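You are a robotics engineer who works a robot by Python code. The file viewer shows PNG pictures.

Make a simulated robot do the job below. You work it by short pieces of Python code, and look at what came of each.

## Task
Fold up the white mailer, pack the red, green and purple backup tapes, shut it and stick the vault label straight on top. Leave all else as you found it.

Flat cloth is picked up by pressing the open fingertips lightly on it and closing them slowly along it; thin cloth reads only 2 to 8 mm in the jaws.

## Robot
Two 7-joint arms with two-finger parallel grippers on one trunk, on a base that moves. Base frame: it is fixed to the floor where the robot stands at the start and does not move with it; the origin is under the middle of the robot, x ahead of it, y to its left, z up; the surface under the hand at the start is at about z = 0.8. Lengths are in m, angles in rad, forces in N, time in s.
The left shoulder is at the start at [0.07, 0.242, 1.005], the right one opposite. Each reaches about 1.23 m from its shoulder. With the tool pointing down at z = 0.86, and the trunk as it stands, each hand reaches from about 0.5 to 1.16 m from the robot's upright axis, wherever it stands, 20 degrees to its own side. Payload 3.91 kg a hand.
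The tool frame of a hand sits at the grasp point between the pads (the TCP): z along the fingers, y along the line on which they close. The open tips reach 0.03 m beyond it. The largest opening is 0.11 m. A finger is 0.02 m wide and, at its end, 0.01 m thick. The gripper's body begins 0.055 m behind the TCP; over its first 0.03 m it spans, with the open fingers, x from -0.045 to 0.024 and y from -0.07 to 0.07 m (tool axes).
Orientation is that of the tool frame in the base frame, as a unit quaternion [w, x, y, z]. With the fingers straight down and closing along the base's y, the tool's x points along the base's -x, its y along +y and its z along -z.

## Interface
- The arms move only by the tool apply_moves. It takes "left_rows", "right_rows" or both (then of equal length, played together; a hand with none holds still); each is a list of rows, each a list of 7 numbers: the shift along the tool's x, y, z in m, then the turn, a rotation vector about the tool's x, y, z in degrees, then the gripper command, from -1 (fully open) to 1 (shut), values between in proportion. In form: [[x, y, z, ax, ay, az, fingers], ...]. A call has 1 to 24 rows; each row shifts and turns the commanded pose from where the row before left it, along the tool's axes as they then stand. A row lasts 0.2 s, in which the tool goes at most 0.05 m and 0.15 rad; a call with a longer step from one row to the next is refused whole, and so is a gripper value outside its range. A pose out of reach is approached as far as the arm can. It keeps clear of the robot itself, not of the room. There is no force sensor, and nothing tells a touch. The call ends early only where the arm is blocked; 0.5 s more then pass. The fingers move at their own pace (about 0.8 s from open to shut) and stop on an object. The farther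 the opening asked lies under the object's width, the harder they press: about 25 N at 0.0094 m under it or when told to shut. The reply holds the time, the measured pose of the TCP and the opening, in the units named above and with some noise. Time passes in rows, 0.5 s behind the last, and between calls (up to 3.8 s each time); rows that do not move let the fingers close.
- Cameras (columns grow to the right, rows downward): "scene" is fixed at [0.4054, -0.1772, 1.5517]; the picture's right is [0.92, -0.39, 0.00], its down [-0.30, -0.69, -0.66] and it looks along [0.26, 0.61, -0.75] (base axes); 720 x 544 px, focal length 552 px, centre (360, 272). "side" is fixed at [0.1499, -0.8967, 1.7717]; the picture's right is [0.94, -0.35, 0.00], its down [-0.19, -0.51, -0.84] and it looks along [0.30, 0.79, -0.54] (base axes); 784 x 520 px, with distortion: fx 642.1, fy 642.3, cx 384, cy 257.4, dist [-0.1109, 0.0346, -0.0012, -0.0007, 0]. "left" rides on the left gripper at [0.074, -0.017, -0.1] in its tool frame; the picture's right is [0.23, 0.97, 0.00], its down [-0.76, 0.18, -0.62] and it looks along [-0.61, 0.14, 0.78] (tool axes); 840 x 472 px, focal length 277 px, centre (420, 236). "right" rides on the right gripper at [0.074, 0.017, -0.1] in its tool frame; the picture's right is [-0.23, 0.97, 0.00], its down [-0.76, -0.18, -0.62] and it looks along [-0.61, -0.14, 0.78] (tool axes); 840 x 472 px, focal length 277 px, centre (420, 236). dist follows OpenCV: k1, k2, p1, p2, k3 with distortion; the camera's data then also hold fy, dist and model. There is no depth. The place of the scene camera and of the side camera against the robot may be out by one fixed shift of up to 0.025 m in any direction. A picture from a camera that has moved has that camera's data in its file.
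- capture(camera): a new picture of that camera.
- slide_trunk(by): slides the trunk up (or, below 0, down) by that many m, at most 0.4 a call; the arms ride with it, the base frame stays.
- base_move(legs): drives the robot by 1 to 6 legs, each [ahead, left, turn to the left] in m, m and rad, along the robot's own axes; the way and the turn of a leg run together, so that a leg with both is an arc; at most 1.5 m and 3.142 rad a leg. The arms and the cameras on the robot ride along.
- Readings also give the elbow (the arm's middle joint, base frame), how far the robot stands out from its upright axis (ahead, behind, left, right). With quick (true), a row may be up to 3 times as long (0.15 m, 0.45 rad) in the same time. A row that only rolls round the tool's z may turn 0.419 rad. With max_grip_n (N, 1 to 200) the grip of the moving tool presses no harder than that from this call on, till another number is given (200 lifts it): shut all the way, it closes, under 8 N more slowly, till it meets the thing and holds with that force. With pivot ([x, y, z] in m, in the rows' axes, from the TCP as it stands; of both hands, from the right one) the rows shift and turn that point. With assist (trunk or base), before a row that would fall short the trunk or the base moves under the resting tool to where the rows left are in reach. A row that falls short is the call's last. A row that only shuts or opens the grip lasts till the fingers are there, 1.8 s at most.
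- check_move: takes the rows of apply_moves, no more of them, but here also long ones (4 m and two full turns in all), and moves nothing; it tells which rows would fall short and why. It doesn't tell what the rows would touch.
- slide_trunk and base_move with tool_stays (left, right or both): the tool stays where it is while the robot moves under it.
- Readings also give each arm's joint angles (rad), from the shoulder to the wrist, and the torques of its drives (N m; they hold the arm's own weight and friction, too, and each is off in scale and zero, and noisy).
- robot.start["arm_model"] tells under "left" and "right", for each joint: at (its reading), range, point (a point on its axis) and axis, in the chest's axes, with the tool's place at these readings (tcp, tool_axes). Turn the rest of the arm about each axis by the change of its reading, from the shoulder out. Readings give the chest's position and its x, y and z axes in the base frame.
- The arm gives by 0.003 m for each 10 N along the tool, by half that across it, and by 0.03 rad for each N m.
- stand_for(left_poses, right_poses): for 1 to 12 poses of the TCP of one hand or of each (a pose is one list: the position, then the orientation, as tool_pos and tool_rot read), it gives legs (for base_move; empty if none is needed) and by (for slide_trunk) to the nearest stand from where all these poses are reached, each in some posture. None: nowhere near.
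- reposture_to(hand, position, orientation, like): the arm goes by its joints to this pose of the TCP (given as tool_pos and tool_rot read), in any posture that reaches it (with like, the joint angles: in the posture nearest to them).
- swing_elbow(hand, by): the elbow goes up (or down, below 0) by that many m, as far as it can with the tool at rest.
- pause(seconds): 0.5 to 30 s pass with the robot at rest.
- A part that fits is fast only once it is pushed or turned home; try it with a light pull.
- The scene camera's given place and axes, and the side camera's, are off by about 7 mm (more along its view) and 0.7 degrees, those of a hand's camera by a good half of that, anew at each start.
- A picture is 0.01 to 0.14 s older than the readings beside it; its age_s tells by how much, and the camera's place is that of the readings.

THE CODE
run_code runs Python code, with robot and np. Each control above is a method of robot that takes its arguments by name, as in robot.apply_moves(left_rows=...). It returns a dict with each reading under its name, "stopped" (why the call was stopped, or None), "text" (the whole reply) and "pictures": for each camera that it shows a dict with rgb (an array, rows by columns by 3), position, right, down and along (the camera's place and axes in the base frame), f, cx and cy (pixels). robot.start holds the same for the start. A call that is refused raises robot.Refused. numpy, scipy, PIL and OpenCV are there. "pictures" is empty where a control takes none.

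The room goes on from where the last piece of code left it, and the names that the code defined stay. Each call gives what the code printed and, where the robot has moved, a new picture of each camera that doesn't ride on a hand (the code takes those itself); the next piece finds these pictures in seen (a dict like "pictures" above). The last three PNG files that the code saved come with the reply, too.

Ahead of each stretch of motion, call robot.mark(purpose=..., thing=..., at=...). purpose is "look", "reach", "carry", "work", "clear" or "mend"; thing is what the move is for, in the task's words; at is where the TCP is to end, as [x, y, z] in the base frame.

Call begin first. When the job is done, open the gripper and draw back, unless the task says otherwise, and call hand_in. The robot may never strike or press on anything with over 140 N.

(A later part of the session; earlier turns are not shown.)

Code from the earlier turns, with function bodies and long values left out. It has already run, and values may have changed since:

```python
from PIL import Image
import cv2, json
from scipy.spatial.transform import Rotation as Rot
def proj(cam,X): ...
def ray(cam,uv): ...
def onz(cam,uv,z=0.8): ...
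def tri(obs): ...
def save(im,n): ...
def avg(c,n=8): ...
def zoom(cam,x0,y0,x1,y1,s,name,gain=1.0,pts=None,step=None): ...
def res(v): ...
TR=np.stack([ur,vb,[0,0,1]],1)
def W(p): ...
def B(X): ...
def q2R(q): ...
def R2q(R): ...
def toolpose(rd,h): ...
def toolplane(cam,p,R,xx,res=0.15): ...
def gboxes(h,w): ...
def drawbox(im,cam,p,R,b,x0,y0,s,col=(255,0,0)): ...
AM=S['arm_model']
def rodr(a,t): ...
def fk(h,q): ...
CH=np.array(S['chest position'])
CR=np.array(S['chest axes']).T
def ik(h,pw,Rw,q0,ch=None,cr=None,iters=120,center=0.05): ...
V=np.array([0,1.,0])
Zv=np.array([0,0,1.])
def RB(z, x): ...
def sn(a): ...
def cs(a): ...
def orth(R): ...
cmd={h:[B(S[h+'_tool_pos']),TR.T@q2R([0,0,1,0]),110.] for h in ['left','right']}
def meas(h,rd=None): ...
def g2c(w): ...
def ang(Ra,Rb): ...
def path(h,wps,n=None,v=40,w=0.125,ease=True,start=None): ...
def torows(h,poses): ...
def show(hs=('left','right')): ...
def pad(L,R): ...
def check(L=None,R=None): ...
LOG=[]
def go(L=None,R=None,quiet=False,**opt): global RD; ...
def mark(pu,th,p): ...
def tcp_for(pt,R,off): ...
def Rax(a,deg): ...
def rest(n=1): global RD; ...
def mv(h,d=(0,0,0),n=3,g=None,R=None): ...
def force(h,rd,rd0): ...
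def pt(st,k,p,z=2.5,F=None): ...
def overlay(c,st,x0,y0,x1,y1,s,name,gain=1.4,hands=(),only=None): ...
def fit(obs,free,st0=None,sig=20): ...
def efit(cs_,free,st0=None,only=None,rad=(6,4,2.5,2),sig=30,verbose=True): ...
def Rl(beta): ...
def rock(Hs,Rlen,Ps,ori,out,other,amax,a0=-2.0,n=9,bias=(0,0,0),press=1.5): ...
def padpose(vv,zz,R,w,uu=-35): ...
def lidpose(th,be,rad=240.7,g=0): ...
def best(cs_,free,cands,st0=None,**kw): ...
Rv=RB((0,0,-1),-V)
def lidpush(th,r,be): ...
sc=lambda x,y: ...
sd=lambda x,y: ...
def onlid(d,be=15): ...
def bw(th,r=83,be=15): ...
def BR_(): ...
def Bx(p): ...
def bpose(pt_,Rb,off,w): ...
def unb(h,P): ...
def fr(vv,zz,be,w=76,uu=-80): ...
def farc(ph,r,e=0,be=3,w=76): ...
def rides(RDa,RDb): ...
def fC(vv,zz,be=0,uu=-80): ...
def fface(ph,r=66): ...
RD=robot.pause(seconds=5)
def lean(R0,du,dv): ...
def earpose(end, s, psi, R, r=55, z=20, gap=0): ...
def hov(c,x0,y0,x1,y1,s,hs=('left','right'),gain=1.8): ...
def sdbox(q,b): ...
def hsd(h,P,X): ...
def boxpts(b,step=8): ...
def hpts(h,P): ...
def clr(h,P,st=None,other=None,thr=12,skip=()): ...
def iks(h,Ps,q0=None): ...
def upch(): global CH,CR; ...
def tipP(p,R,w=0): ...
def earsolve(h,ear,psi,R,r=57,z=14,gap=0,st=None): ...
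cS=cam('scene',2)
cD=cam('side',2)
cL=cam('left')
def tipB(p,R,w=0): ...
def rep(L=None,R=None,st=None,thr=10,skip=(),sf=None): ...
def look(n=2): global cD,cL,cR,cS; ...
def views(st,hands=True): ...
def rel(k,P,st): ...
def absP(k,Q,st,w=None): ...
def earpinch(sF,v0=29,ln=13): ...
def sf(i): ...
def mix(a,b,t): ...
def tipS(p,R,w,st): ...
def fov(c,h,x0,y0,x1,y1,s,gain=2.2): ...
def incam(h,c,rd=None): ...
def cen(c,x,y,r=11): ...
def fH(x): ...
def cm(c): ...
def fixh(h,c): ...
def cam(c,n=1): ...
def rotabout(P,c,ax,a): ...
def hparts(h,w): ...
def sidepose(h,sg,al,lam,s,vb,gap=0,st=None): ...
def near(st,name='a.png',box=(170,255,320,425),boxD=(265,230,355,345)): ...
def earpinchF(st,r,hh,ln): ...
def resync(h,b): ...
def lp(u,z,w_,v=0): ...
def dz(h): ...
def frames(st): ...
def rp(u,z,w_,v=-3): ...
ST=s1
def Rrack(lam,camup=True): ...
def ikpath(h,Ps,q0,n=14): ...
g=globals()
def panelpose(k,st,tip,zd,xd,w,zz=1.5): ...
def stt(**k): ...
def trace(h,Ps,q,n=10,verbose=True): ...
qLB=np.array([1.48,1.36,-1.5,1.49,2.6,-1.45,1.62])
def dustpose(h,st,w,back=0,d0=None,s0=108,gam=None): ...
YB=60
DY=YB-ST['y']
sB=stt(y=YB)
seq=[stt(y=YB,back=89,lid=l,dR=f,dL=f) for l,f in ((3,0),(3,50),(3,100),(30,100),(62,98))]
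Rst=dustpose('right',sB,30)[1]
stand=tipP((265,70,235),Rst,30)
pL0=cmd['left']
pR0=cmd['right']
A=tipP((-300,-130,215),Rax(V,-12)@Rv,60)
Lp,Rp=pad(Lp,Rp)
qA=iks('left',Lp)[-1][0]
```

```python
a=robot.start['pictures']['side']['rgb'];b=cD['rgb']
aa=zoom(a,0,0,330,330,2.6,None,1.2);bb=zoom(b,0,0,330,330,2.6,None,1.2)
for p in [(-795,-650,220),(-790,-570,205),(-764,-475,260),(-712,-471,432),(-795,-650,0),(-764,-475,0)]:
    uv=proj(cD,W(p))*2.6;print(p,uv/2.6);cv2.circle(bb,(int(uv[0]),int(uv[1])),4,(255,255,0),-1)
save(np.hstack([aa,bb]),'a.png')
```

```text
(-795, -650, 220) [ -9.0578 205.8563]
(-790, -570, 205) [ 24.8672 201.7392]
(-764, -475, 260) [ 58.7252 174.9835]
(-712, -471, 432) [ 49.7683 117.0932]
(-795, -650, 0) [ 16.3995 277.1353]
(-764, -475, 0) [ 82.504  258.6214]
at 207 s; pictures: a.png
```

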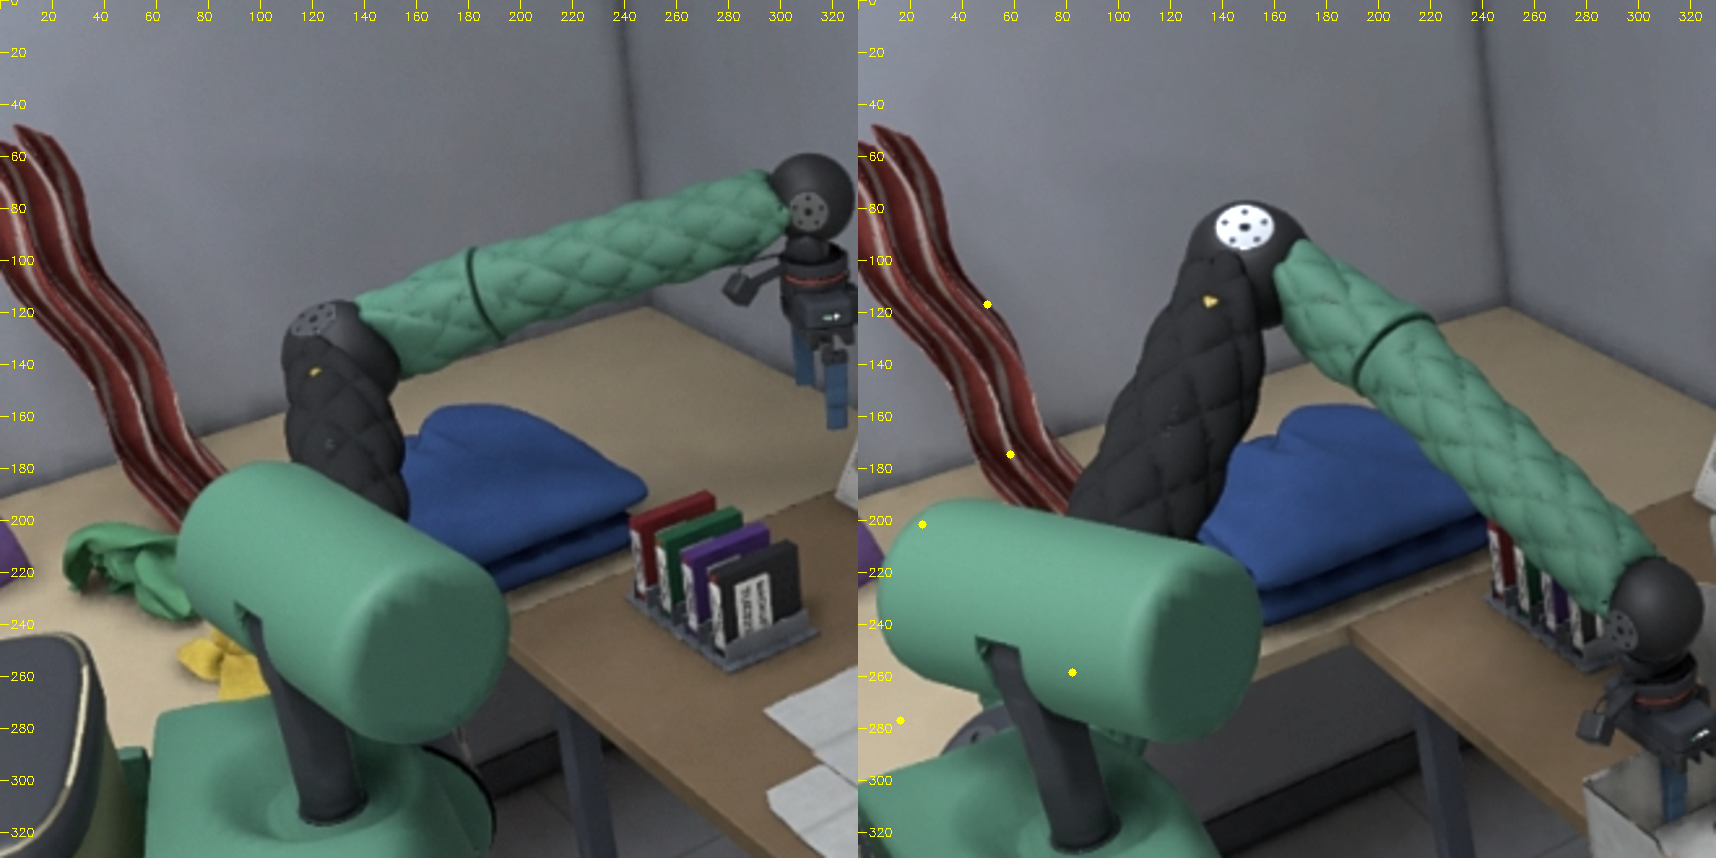

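```python
print('side cam',B(cD['position']).round(0),'scene',B(cS['position']).round(0))
for uv in [(0,190),(250,118),(85,200),(95,215),(110,230),(125,250),(140,265),(55,225),(85,260),(195,235),(150,262)]:
    print(uv,B(onz(cD,uv,0.8)).round(0))
for uv in [(10,55),(40,125),(75,190)]:
    d=TR.T@ray(cD,uv);c=B(cD['position'])
    print(uv,[(c+d*(u_-c[0])/d[0]).round(0).tolist() for u_ in (-700,-800,-900,-1000,-1100,-1200)])
E=np.array([B(r['left_elbow']) for r in LOG if 'left_elbow' in r]);print(E[np.argsort(E[:,0])[:6]].round(0))
print(robot.start['pictures'].keys(),LOG[-1]['pictures'].keys())
ims=[r['pictures']['side']['rgb'][120:300,0:220] for r in LOG if 'side' in r['pictures']]
print(len(ims))
idx=np.linspace(0,len(ims)-1,12).astype(int)
G_=np.vstack([np.hstack([ims[i] for i in idx[j*4:j*4+4]]) for j in range(3)])
save(np.array(Image.fromarray(G_).resize((1760,1080),Image.BICUBIC)),'a.png')
```

```text
side cam [ 898. -846.  972.] scene [ 320. -350.  758.]
(0, 190) [-1393.  -537.     0.]
(250, 118) [-1380.   468.     0.]
(85, 200) [-1114.  -338.     0.]
(95, 215) [-990. -351.    0.]
(110, 230) [-866. -352.    0.]
(125, 250) [-726. -364.    0.]
(140, 265) [-623. -364.    0.]
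(55, 225) [-1013.  -471.     0.]
(85, 260) [-752. -472.    0.]
(195, 235) [-666. -171.    0.]
(150, 262) [-619. -336.   -0.]
(10, 55) [[-700.0, -523.0, 596.0], [-800.0, -503.0, 573.0], [-900.0, -483.0, 549.0], [-1000.0, -463.0, 526.0], [-1100.0, -443.0, 502.0], [-1200.0, -423.0, 479.0]]
(40, 125) [[-700.0, -500.0, 423.0], [-800.0, -479.0, 389.0], [-900.0, -457.0, 354.0], [-1000.0, -436.0, 320.0], [-1100.0, -414.0, 286.0], [-1200.0, -392.0, 251.0]]
(75, 190) [[-700.0, -460.0, 235.0], [-800.0, -436.0, 189.0], [-900.0, -412.0, 143.0], [-1000.0, -388.0, 97.0], [-1100.0, -364.0, 51.0], [-1200.0, -340.0, 5.0]]
[[-799. -615.  196.]
 [-684. -368.  382.]
 [-652. -338.  412.]
 [-584. -359.  527.]
 [-564. -192.  484.]
 [-557. -280.  466.]]
dict_keys(['scene', 'right', 'left', 'side']) dict_keys([])
0
Traceback (most recent call last):
  File "code121", line 13, in <module>
    G_=np.vstack([np.hstack([ims[i] for i in idx[j*4:j*4+4]]) for j in range(3)])
                             ~~~^^^
IndexError: list index out of range
at 207 s; pictures: none, as the robot has not moved
```

```python
for i,r in enumerate(LOG[:14]):
    print(i,round(r['clock'],1),B(r['left_elbow']).round(0),B(r['left_tool_pos']).round(0),np.round(r['left_joint angles'],2),r['stopped'])
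print([ (i,r['stopped']) for i,r in enumerate(LOG) if r['stopped']])
print([k for k in LOG[0].keys()])
print(B(robot.start['left_elbow']))
for nm_ in ['RD0','RDa','mv','r0']:
    x_=g[nm_]
    if isinstance(x_,dict) and 'text' in x_: print(nm_,x_['clock'],x_['stopped'],B(x_['left_elbow']).round(0))
save(np.vstack([robot.start['pictures']['left']['rgb'],cL['rgb']]),'a.png')
```

```text
0 4.5 [-378.  -24.  399.] [-70. 346.  44.] [-1.04  2.44  0.72  1.36  2.12 -1.24 -0.81] None
1 6.5 [-376.  -20.  392.] [-71. 347.  33.] [-1.06  2.44  0.72  1.35  2.12 -1.22 -0.82] None
2 6.9 [-374.  -22.  391.] [-70. 347.  33.] [-1.06  2.45  0.72  1.35  2.12 -1.22 -0.82] None
3 12.1 [-374.  -21.  390.] [-72. 351.  32.] [-1.06  2.45  0.72  1.34  2.12 -1.23 -0.82] None
4 14.5 [-374.  -26.  405.] [-72. 352.  60.] [-1.03  2.45  0.72  1.34  2.13 -1.26 -0.82] None
5 22.1 [-379.  -47.  448.] [-71. 323. 188.] [-0.92  2.45  0.77  1.3   2.25 -1.53 -0.85] None
6 27.2 [-336.  -10.  389.] [-21. 350.  32.] [-1.09  2.52  0.75  1.31  2.13 -1.23 -0.78] None
7 34.7 [-403.  -51.  437.] [-20. 301.  57.] [-0.91  2.41  0.59  1.9   0.74 -0.96  0.35] None
8 41.0 [-340.   -3.  370.] [-36. 363.  33.] [-1.13  2.5   0.8   1.24  2.14 -1.31 -0.84] None
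9 43.9 [-375.  -29.  418.] [-35. 314.  98.] [-1.    2.45  0.79  1.4   2.13 -1.34 -0.74] None
10 46.4 [-371.  -26.  401.] [-36. 317.  76.] [-1.03  2.45  0.79  1.39  2.13 -1.32 -0.75] None
11 50.0 [-510. -194.  535.] [-35.  -8. 305.] [-0.41  2.28  0.82  2.14  2.07 -1.4  -0.21] None
12 51.6 [-495. -176.  527.] [-37.  35. 318.] [-0.48  2.29  0.84  2.    2.17 -1.47 -0.33] None
13 54.5 [-525. -216.  543.] [-38. -71. 282.] [-0.35  2.27  0.83  2.32  1.98 -1.35 -0.05] None
[(46, 'stopped in row 5 (left hand): the arm was blocked; the commanded pose is now the measured one')]
['stopped', 'text', 'clock', 'left_tool_pos', 'left_tool_rot', 'left_width', 'left_joint angles', 'left_joint torques', 'left_elbow', 'right_tool_pos', 'right_tool_rot', 'right_width', 'right_joint angles', 'right_joint torques', 'right_elbow', "left joints allow a turn about the tool's z of", "right joints allow a turn about the tool's z of", 'trunk travel left (down, up)', 'robot x, y, heading', 'stands out', 'chest position', 'chest axes', 'pictures']
[-692.1449 -292.6948  330.9   ]
RD0 5.5 None [-378.  -24.  399.]
RDa 96.6 None [-539. -232.  459.]
at 207 s; pictures: a.png
```

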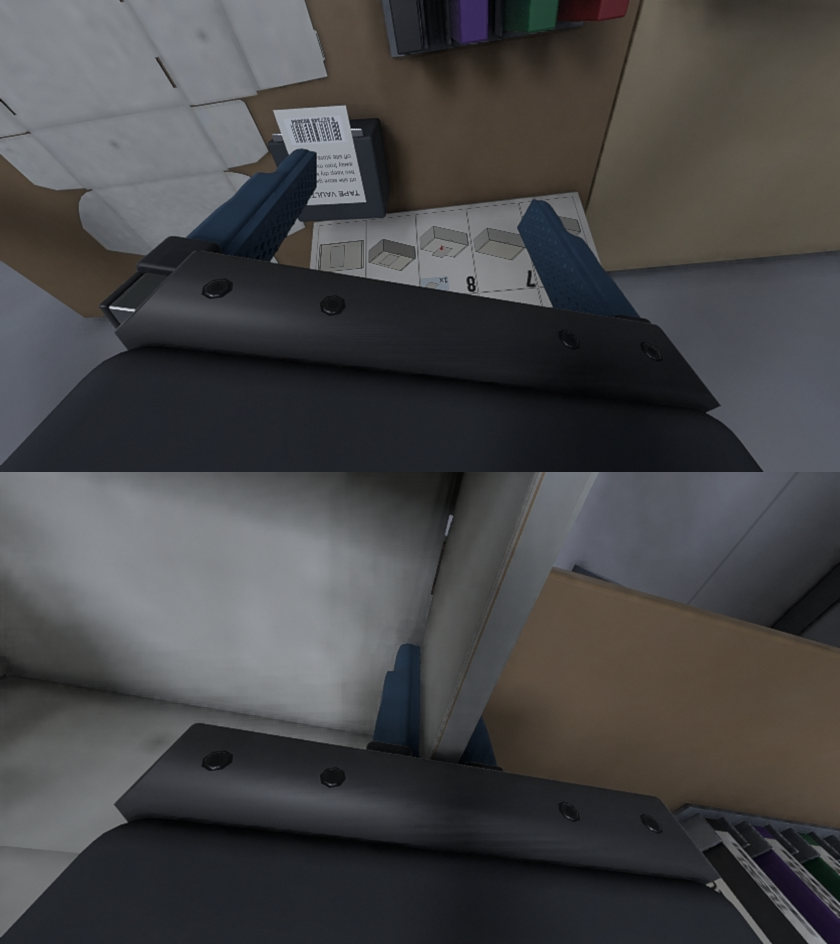

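```python
for i,r in enumerate(LOG):
    e=B(r['left_elbow'])
    if e[0]<-555 or (i and B(LOG[i-1]['left_elbow'])[0]<-640) or (i+1<len(LOG) and B(LOG[i+1]['left_elbow'])[0]<-640):
        print(i,round(r['clock'],1),e.round(0),B(r['left_tool_pos']).round(0),np.round(r['left_joint angles'],2),np.round(r['robot x, y, heading'],3))
for x_ in [mv]:
    print(type(x_)); 
    if isinstance(x_,dict): print(x_.get('text'))
zoom(robot.start['pictures']['side'],0,30,170,300,4,'a.png',1.3);
```

```text
24 86.4 [-564. -192.  484.] [-76. -76. 202.] [-0.44  2.15  0.75  2.36  2.04 -1.35 -0.07] [ 0.004 -0.003  0.003]
32 108.9 [-526. -233.  431.] [-79. -80.  72.] [-1.03  2.56  1.07  2.08  1.89 -1.21 -0.25] [-0.065 -0.018  0.37 ]
33 116.7 [-652. -338.  412.] [-186. -151.   49.] [-0.92  2.27  0.91  2.34  1.73 -1.04 -0.28] [-0.065 -0.018  0.37 ]
34 119.5 [-553. -255.  435.] [-89. -85.  48.] [-1.    2.51  0.99  2.16  1.79 -1.   -0.23] [-0.065 -0.018  0.37 ]
35 123.5 [-684. -368.  382.] [-240.  -28.   46.] [-0.92  2.19  0.75  2.02  2.4  -0.76  0.52] [-0.065 -0.018  0.37 ]
36 128.1 [-538. -256.  451.] [-85. -55.  39.] [-0.95  2.55  0.87  2.06  2.05 -0.86  1.06] [-0.065 -0.018  0.37 ]
42 147.4 [-548. -277.  467.] [ -58. -224.   61.] [-0.9   2.52  0.99  2.4   1.85 -0.87  1.56] [-0.065 -0.018  0.37 ]
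43 151.0 [-799. -615.  196.] [-358. -226.   36.] [-0.85  1.56  0.83  2.36  2.04 -1.1   0.68] [-0.065 -0.018  0.37 ]
44 156.5 [-584. -359.  527.] [-141. -150.  174.] [-0.67  2.44  0.91  2.22  2.14 -1.14  1.18] [-0.065 -0.018  0.37 ]
62 188.7 [-556. -277.  462.] [-126. -142.   45.] [-0.9   2.5   0.9   2.25  1.86 -1.08  1.37] [-0.065 -0.018  0.37 ]
66 197.0 [-557. -280.  466.] [-125. -141.   44.] [-0.9   2.51  0.9   2.26  1.84 -1.08  1.39] [-0.065 -0.018  0.37 ]
70 202.9 [-556. -277.  468.] [-125. -142.   44.] [-0.9   2.51  0.9   2.26  1.85 -1.08  1.38] [-0.065 -0.018  0.37 ]
71 204.1 [-555. -278.  466.] [-126. -141.   42.] [-0.9   2.51  0.9   2.26  1.85 -1.08  1.38] [-0.065 -0.018  0.37 ]
<class 'function'>
at 207 s; pictures: a.png
```

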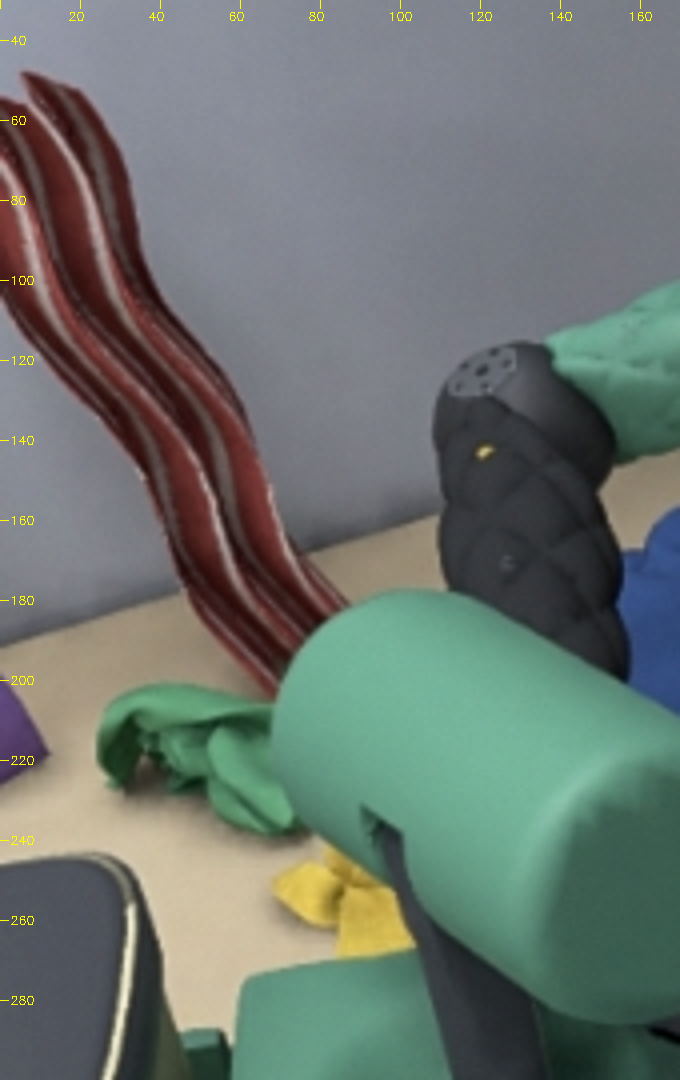

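```python
pL0=cmd['left'];pR0=cmd['right']
A=tipP((-290,-110,225),Rax(V,-8)@Rax(Zv,20)@Rv,60)
Lp=[[pL0[0]+[-1,0,0],pL0[1],28]]*2
Lp+=path('left',[(pL0[0]+[-1,-20,92],None,28),(pL0[0]+[-45,-20,137],None,35),A],n=11,start=Lp[-1])
Rp=[[pR0[0],pR0[1],0]]*5
Rp+=path('right',[(pR0[0]+[0,15,1],None,0),(pR0[0]+[0,DY-15,1],None,0),(pR0[0]+[0,DY,0],None,0)],n=9,start=Rp[-1])
Lp,Rp=pad(Lp,Rp)
rep(Lp[:7],Rp[:7],sf=lambda i:stt(y=ST['y']+Rp[i][0][1]-pR0[0][1]),skip=('oR','iR','sR','eFR','eBR','floor'))
mark('carry','white mailer',Rp[-1][0])
go(Lp,Rp)
ST['y']+=DY
look(2)
s1=efit([cS,cD],['x','y','yaw','back','lid','tuck','dR','dL'],only=('front','back','lid','tuck','dR','dL','oR','oL'))
views(s1)
```

```text
0 L [-123. -140.   12.] w28 ['eBL/rail 7.5', 'oL/rail 2.8', 'sL/rail 2.8', 'iL/rail 2.8'] | R [ 110. -149.   22.] w0 []
1 L [-123. -140.   12.] w28 ['eBL/rail 7.5', 'oL/rail 2.8', 'sL/rail 2.8', 'iL/rail 2.8'] | R [ 110. -149.   22.] w0 []
2 L [-123. -145.   31.] w28 ['eFL/tip+ 9.2', 'eBL/fin+ 8.4', 'oL/fin+ 6.9', 'sL/fin+ 6.9'] | R [ 110. -149.   22.] w0 []
3 L [-123. -154.   63.] w28 ['eFL/tip+ 8.6', 'eBL/tip+ 8.5', 'oL/tip+ 6.9', 'sL/fin+ 6.9'] | R [ 110. -149.   22.] w0 []
4 L [-123. -159.   92.] w28 ['oL/tip+ 7.0', 'sL/tip+ 7.0'] | R [ 110. -149.   22.] w0 []
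5 L [-128. -160.  117.] w30 [] | R [ 110. -134.   23.] w0 []
6 L [-155. -160.  140.] w33 [] | R [ 110. -108.   23.] w0 []
t 211.4
left at [-296.3 -112.8  253.8] err [-2.16 -2.81 -0.91] rot err [ 0.1  -0.03  0.51] w 60.3 q [-0.61  2.13  0.94  2.1   2.15 -1.43  1.28] elbow [-700. -450.  442.]
right at [111.   64.   52.5] err [1.2  1.44 0.8 ] rot err [-0.04 -0.23 -0.33] w 9.1 q [ 1.61  0.68 -1.52  1.78 -1.54  1.63 -2.05] elbow [ 536. -204.  219.]
{'x': -11.9, 'y': 61.5, 'yaw': 0.6, 'back': 86.4, 'lid': 6.4, 'tuck': 8.1, 'dR': -2.8, 'dL': 0.1} [216, 238] med 0.49
at 211 s; pictures: scene, side, a.png, b.png
```

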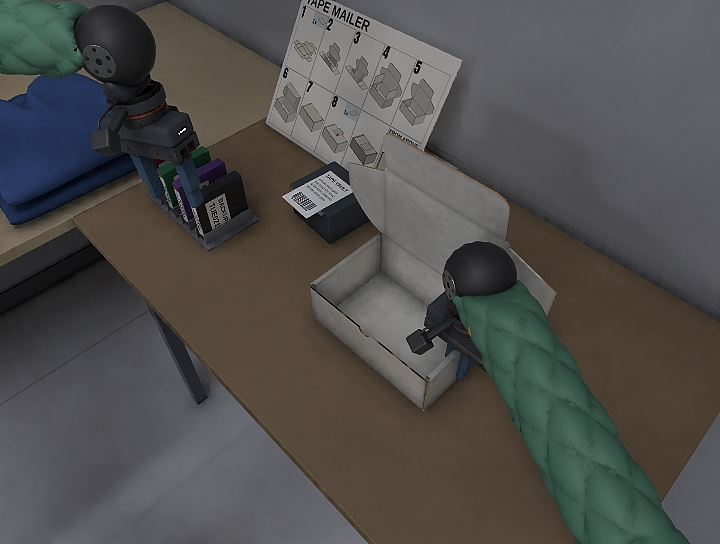

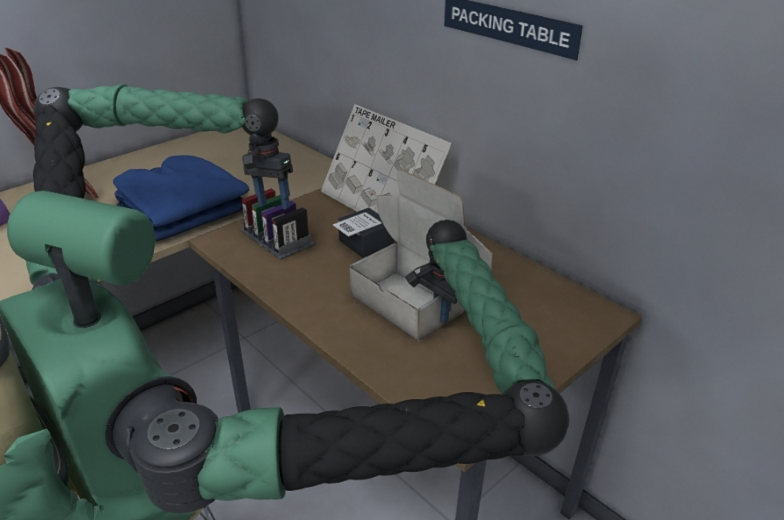

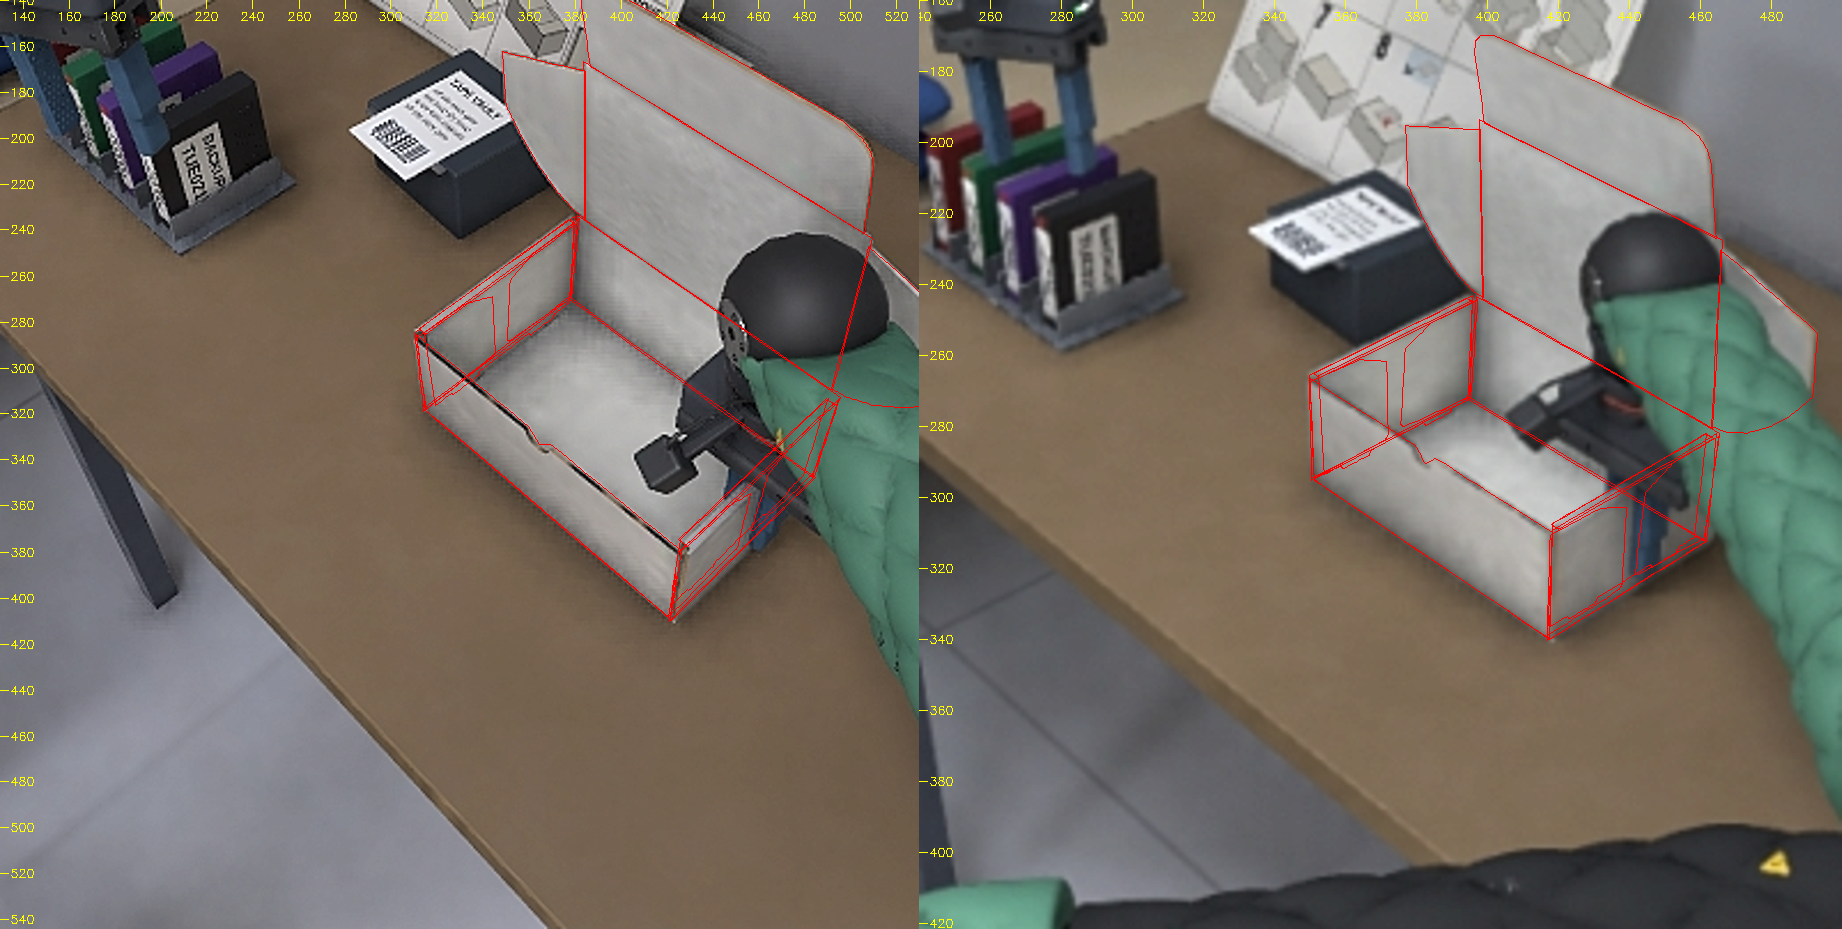

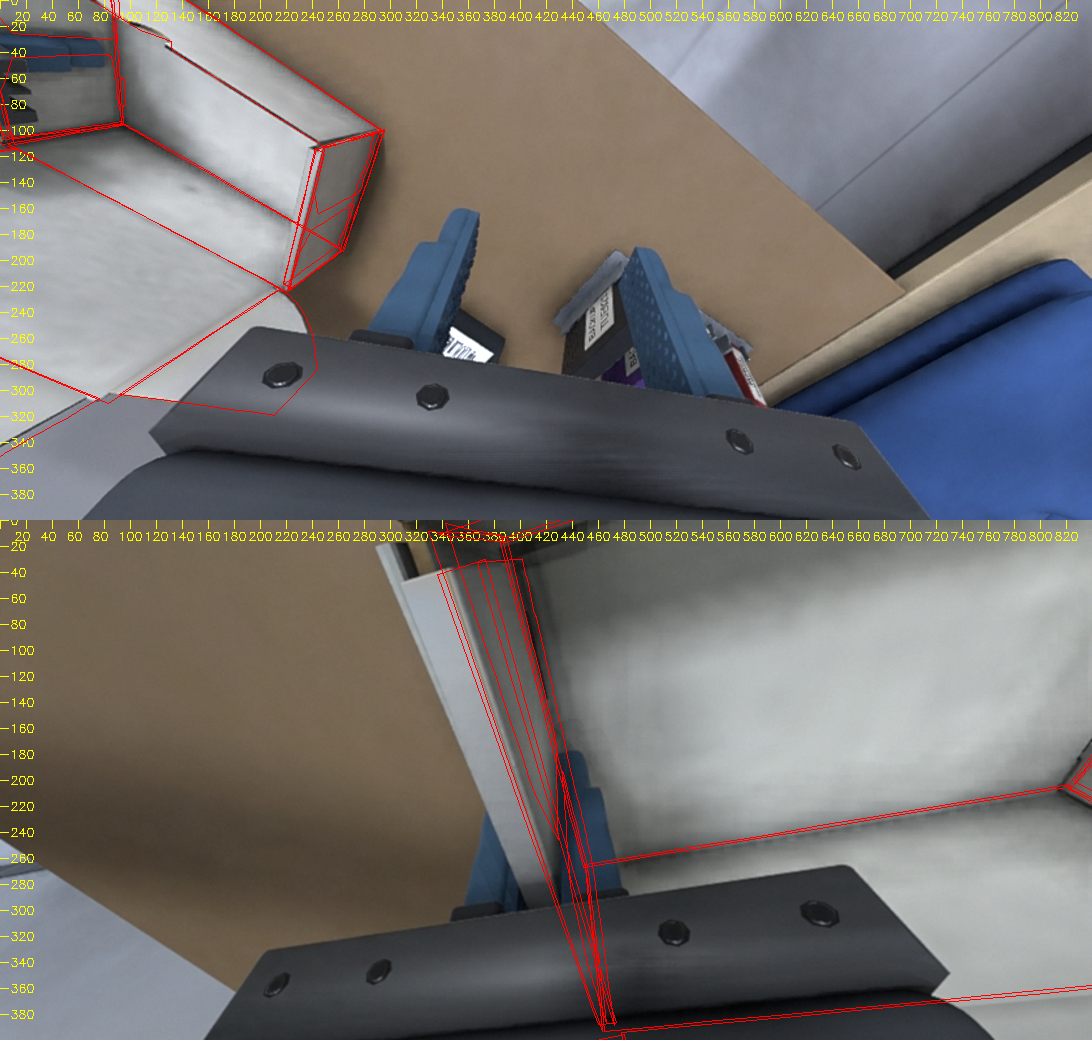

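```python
cLA=cL
ST.update({k:s1[k] for k in ('y','yaw','back','lid','tuck')});ST['x']=-7.5
pR0=cmd['right'];Rst=dustpose('right',ST,30)[1]
stand=tipP((240,85,240),Rst,30)
Rp=[[pR0[0],pR0[1],28]]*2
Rp+=path('right',[(pR0[0]+[0,-12,88],pR0[1],28),(pR0[0]+[45,-15,130],Rax(Zv,-18)@pR0[1],30),stand],n=15,start=Rp[-1])
rep(None,Rp,thr=8)
mark('clear','white mailer',Rp[-1][0]);go(None,Rp);upch()
qA=np.array(RD['left_joint angles'])
PB=tipP((-585,-5,225),Rrack(25),110)
qB_,e,m,el=ik('left',W(PB[0]),TR@PB[1],qLB,iters=200);print(qB_.round(2),e,m,B(el).round(0))
for t in np.linspace(0,1,9):
    p,R,pts,axs=fk('left',qA+t*(qB_-qA));Rt=TR.T@CR@R
    print('   %.2f'%t,B(CH+CR@p).round(0),Rt[:,2].round(2),Rt[:,0].round(2),'elbow',B(CH+CR@pts[3]).round(0))
look(2)
```

```text
0 R [110.  63.  22.] w28 []
1 R [110.  63.  22.] w28 []
2 R [110.  58.  50.] w28 []
3 R [110.  52.  93.] w28 []
4 R [113.  50. 120.] w28 []
5 R [135.  48. 139.] w29 []
6 R [156.  48. 153.] w30 []
7 R [169.  48. 166.] w30 []
8 R [181.  49. 178.] w30 []
9 R [193.  51. 190.] w30 []
10 R [204.  54. 201.] w30 []
11 R [214.  58. 211.] w30 []
12 R [223.  62. 221.] w30 []
13 R [230.  68. 228.] w30 []
14 R [236.  74. 234.] w30 []
15 R [239.  81. 239.] w30 []
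16 R [240.  85. 240.] w30 []
t 215.9
left at [-296.  -112.7  254.3] err [-1.81 -2.73 -0.41] rot err [0.1  0.09 0.51] w 60.3 q [-0.61  2.13  0.94  2.1   2.15 -1.43  1.28] elbow [-699. -449.  443.]
right at [243.2  83.4 271. ] err [-0.98 -0.22  1.33] rot err [ 0.16 -0.15 -0.34] w 30.2 q [ 1.86  0.84 -1.47  1.66 -1.3   1.72 -0.71] elbow [ 603. -275.  320.]
[ 1.91  1.29 -1.58  1.53  2.09 -1.75  1.94] 5.5269826759840695e-17 0.25690720986472004 [-763. -472.  266.]
   0.00 [-291. -123.  262.] [ 0.13  0.01 -0.99] [ 0.35 -0.94  0.04] elbow [-696. -451.  448.]
   0.12 [-415. -121.  298.] [ 0.14  0.08 -0.99] [ 0.63 -0.78  0.02] elbow [-730. -544.  442.]
   0.25 [-525. -138.  308.] [ 0.2   0.14 -0.97] [ 0.81 -0.58  0.08] elbow [-758. -616.  401.]
   0.38 [-607. -154.  290.] [ 0.29  0.17 -0.94] [ 0.9 -0.4  0.2] elbow [-779. -655.  341.]
   0.50 [-653. -151.  255.] [ 0.39  0.17 -0.9 ] [ 0.9  -0.26  0.34] elbow [-792. -658.  277.]
   0.62 [-664. -126.  222.] [ 0.47  0.15 -0.87] [ 0.88 -0.17  0.45] elbow [-796. -628.  228.]
   0.75 [-649.  -85.  206.] [ 0.51  0.1  -0.85] [ 0.86 -0.11  0.5 ] elbow [-792. -576.  206.]
   0.88 [-621.  -41.  215.] [ 0.5   0.04 -0.87] [ 0.87 -0.06  0.5 ] elbow [-781. -518.  219.]
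   1.00 [-598.   -5.  252.] [ 0.42  0.   -0.91] [ 0.91 -0.    0.42] elbow [-763. -472.  266.]
at 216 s; pictures: scene, side
```

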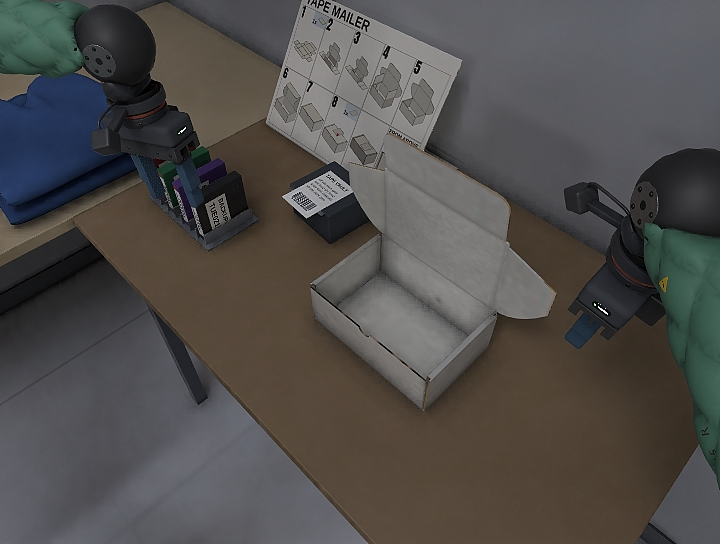

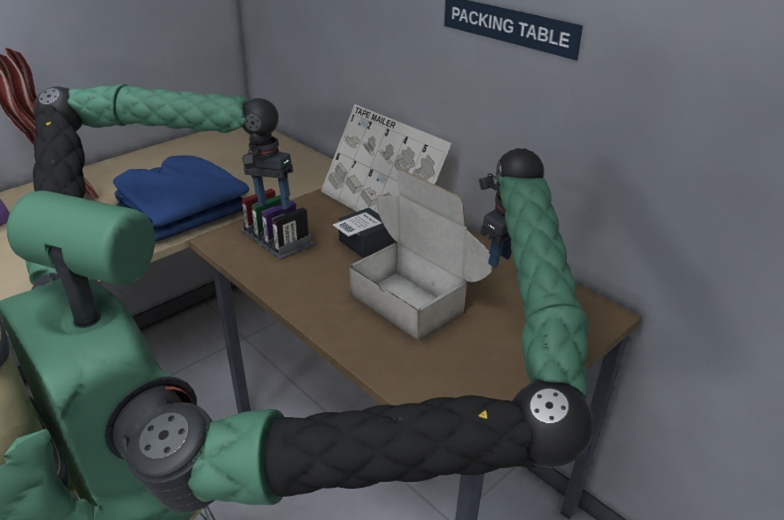

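```python
def R2quat(R):
    x,y,z,w=Rot.from_matrix(R).as_quat();return [float(w),float(x),float(y),float(z)]
PB=tipP((-580,-3,235),Rrack(25),60)
qB_,e,m,el=ik('left',W(PB[0]),TR@PB[1],qLB,iters=200)
mark('reach','red backup tape',PB[0])
RD=robot.reposture_to(hand='left',position=[float(x) for x in W(PB[0])],orientation=R2quat(TR@PB[1]),like=[float(x) for x in qB_]);LOG.append(RD)
print(RD['stopped'],RD['clock']);cmd['left']=PB;show();upch()
look(2);cLB=cL
save(zoom(cL,0,0,840,400,2,None,1.2),'b.png')
```

```text
None 225.7
left at [-592.8   -3.9  261.2] err [-0.17 -0.94 -0.99] rot err [ 0.03 -0.08 -0.44] w 60.3 q [ 1.86  1.29 -1.47  1.56  2.07 -1.78  1.97] elbow [-769. -469.  260.]
right at [241.4  82.1 270.2] err [-2.75 -1.46  0.53] rot err [ 0.15 -0.31 -0.18] w 30.2 q [ 1.86  0.84 -1.47  1.66 -1.3   1.72 -0.71] elbow [ 605. -277.  317.]
at 226 s; pictures: scene, side, b.png
```

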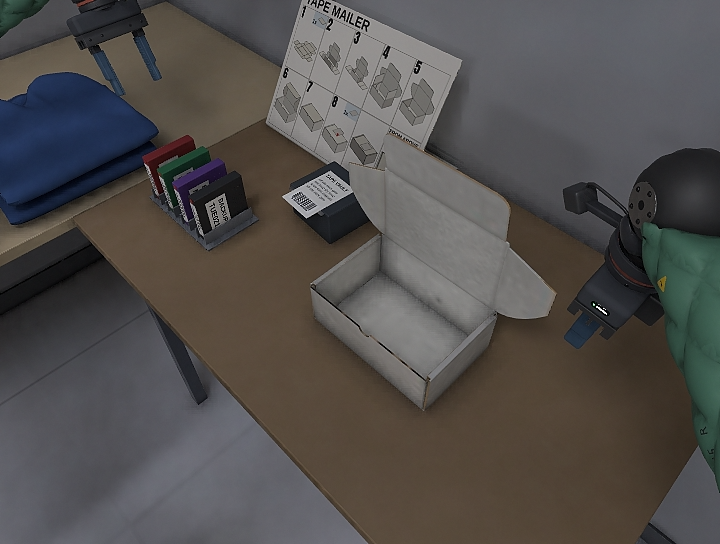

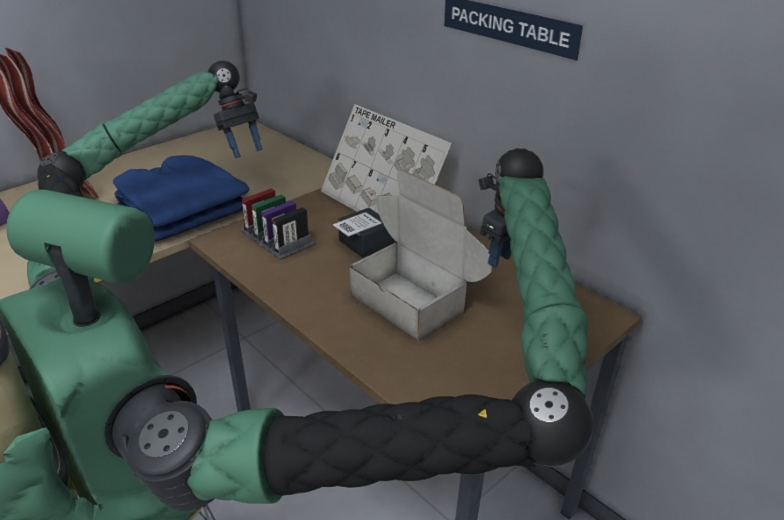

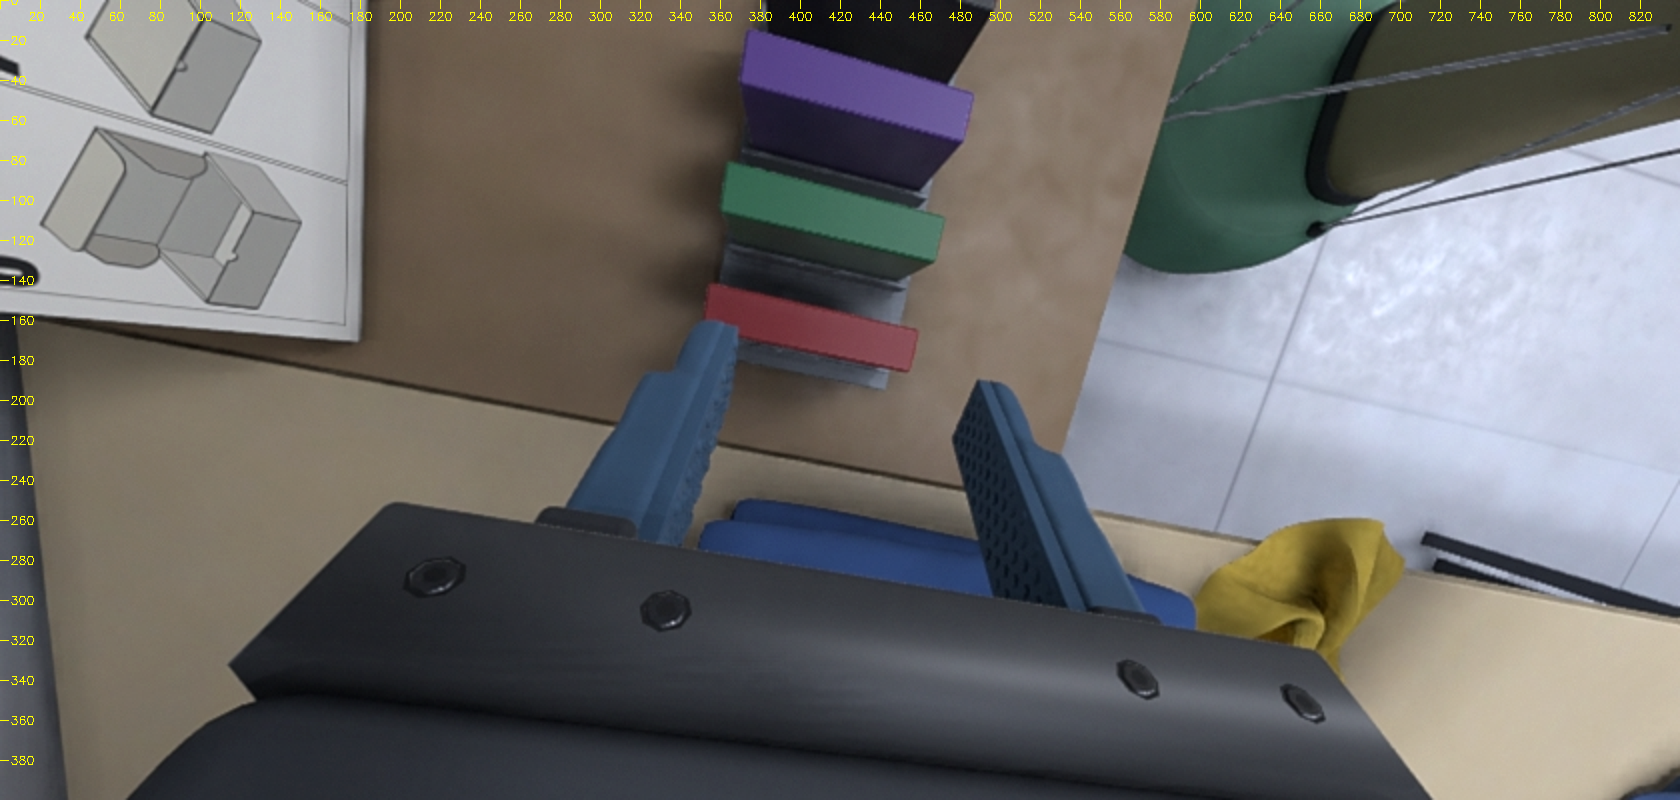

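```python
cLB=fixh('left',avg('left',4))
a=zoom(cLB,330,0,510,290,4,None,1.4,step=10)
b=zoom(cS,120,100,270,255,6,None,1.8)
c_=zoom(cD,215,170,325,205+0,8,None,1.6)
c_=zoom(cD,215,165,325,265,8,None,1.6)
save(a,'a.png');save(np.hstack([b[:800],c_[:800]]),'b.png')
for nm_,ob in (('top',[(cLB,(352,263)),(cS,(158,131)),(cD,(248,188))]),('low',[(cLB,(368,252)),(cS,(157,148))])):
    X,e=tri(ob);print(nm_,B(X).round(1),e)
```

```text
top [-688.5   39.7   73.5] [array([2.1, 1.6]), array([-0.2, -0.8]), array([1. , 0.5])]
low [-683.    25.9   38.1] [array([1.4, 1. ]), array([ 1.1, -0.1])]
at 226 s; pictures: a.png, b.png
```

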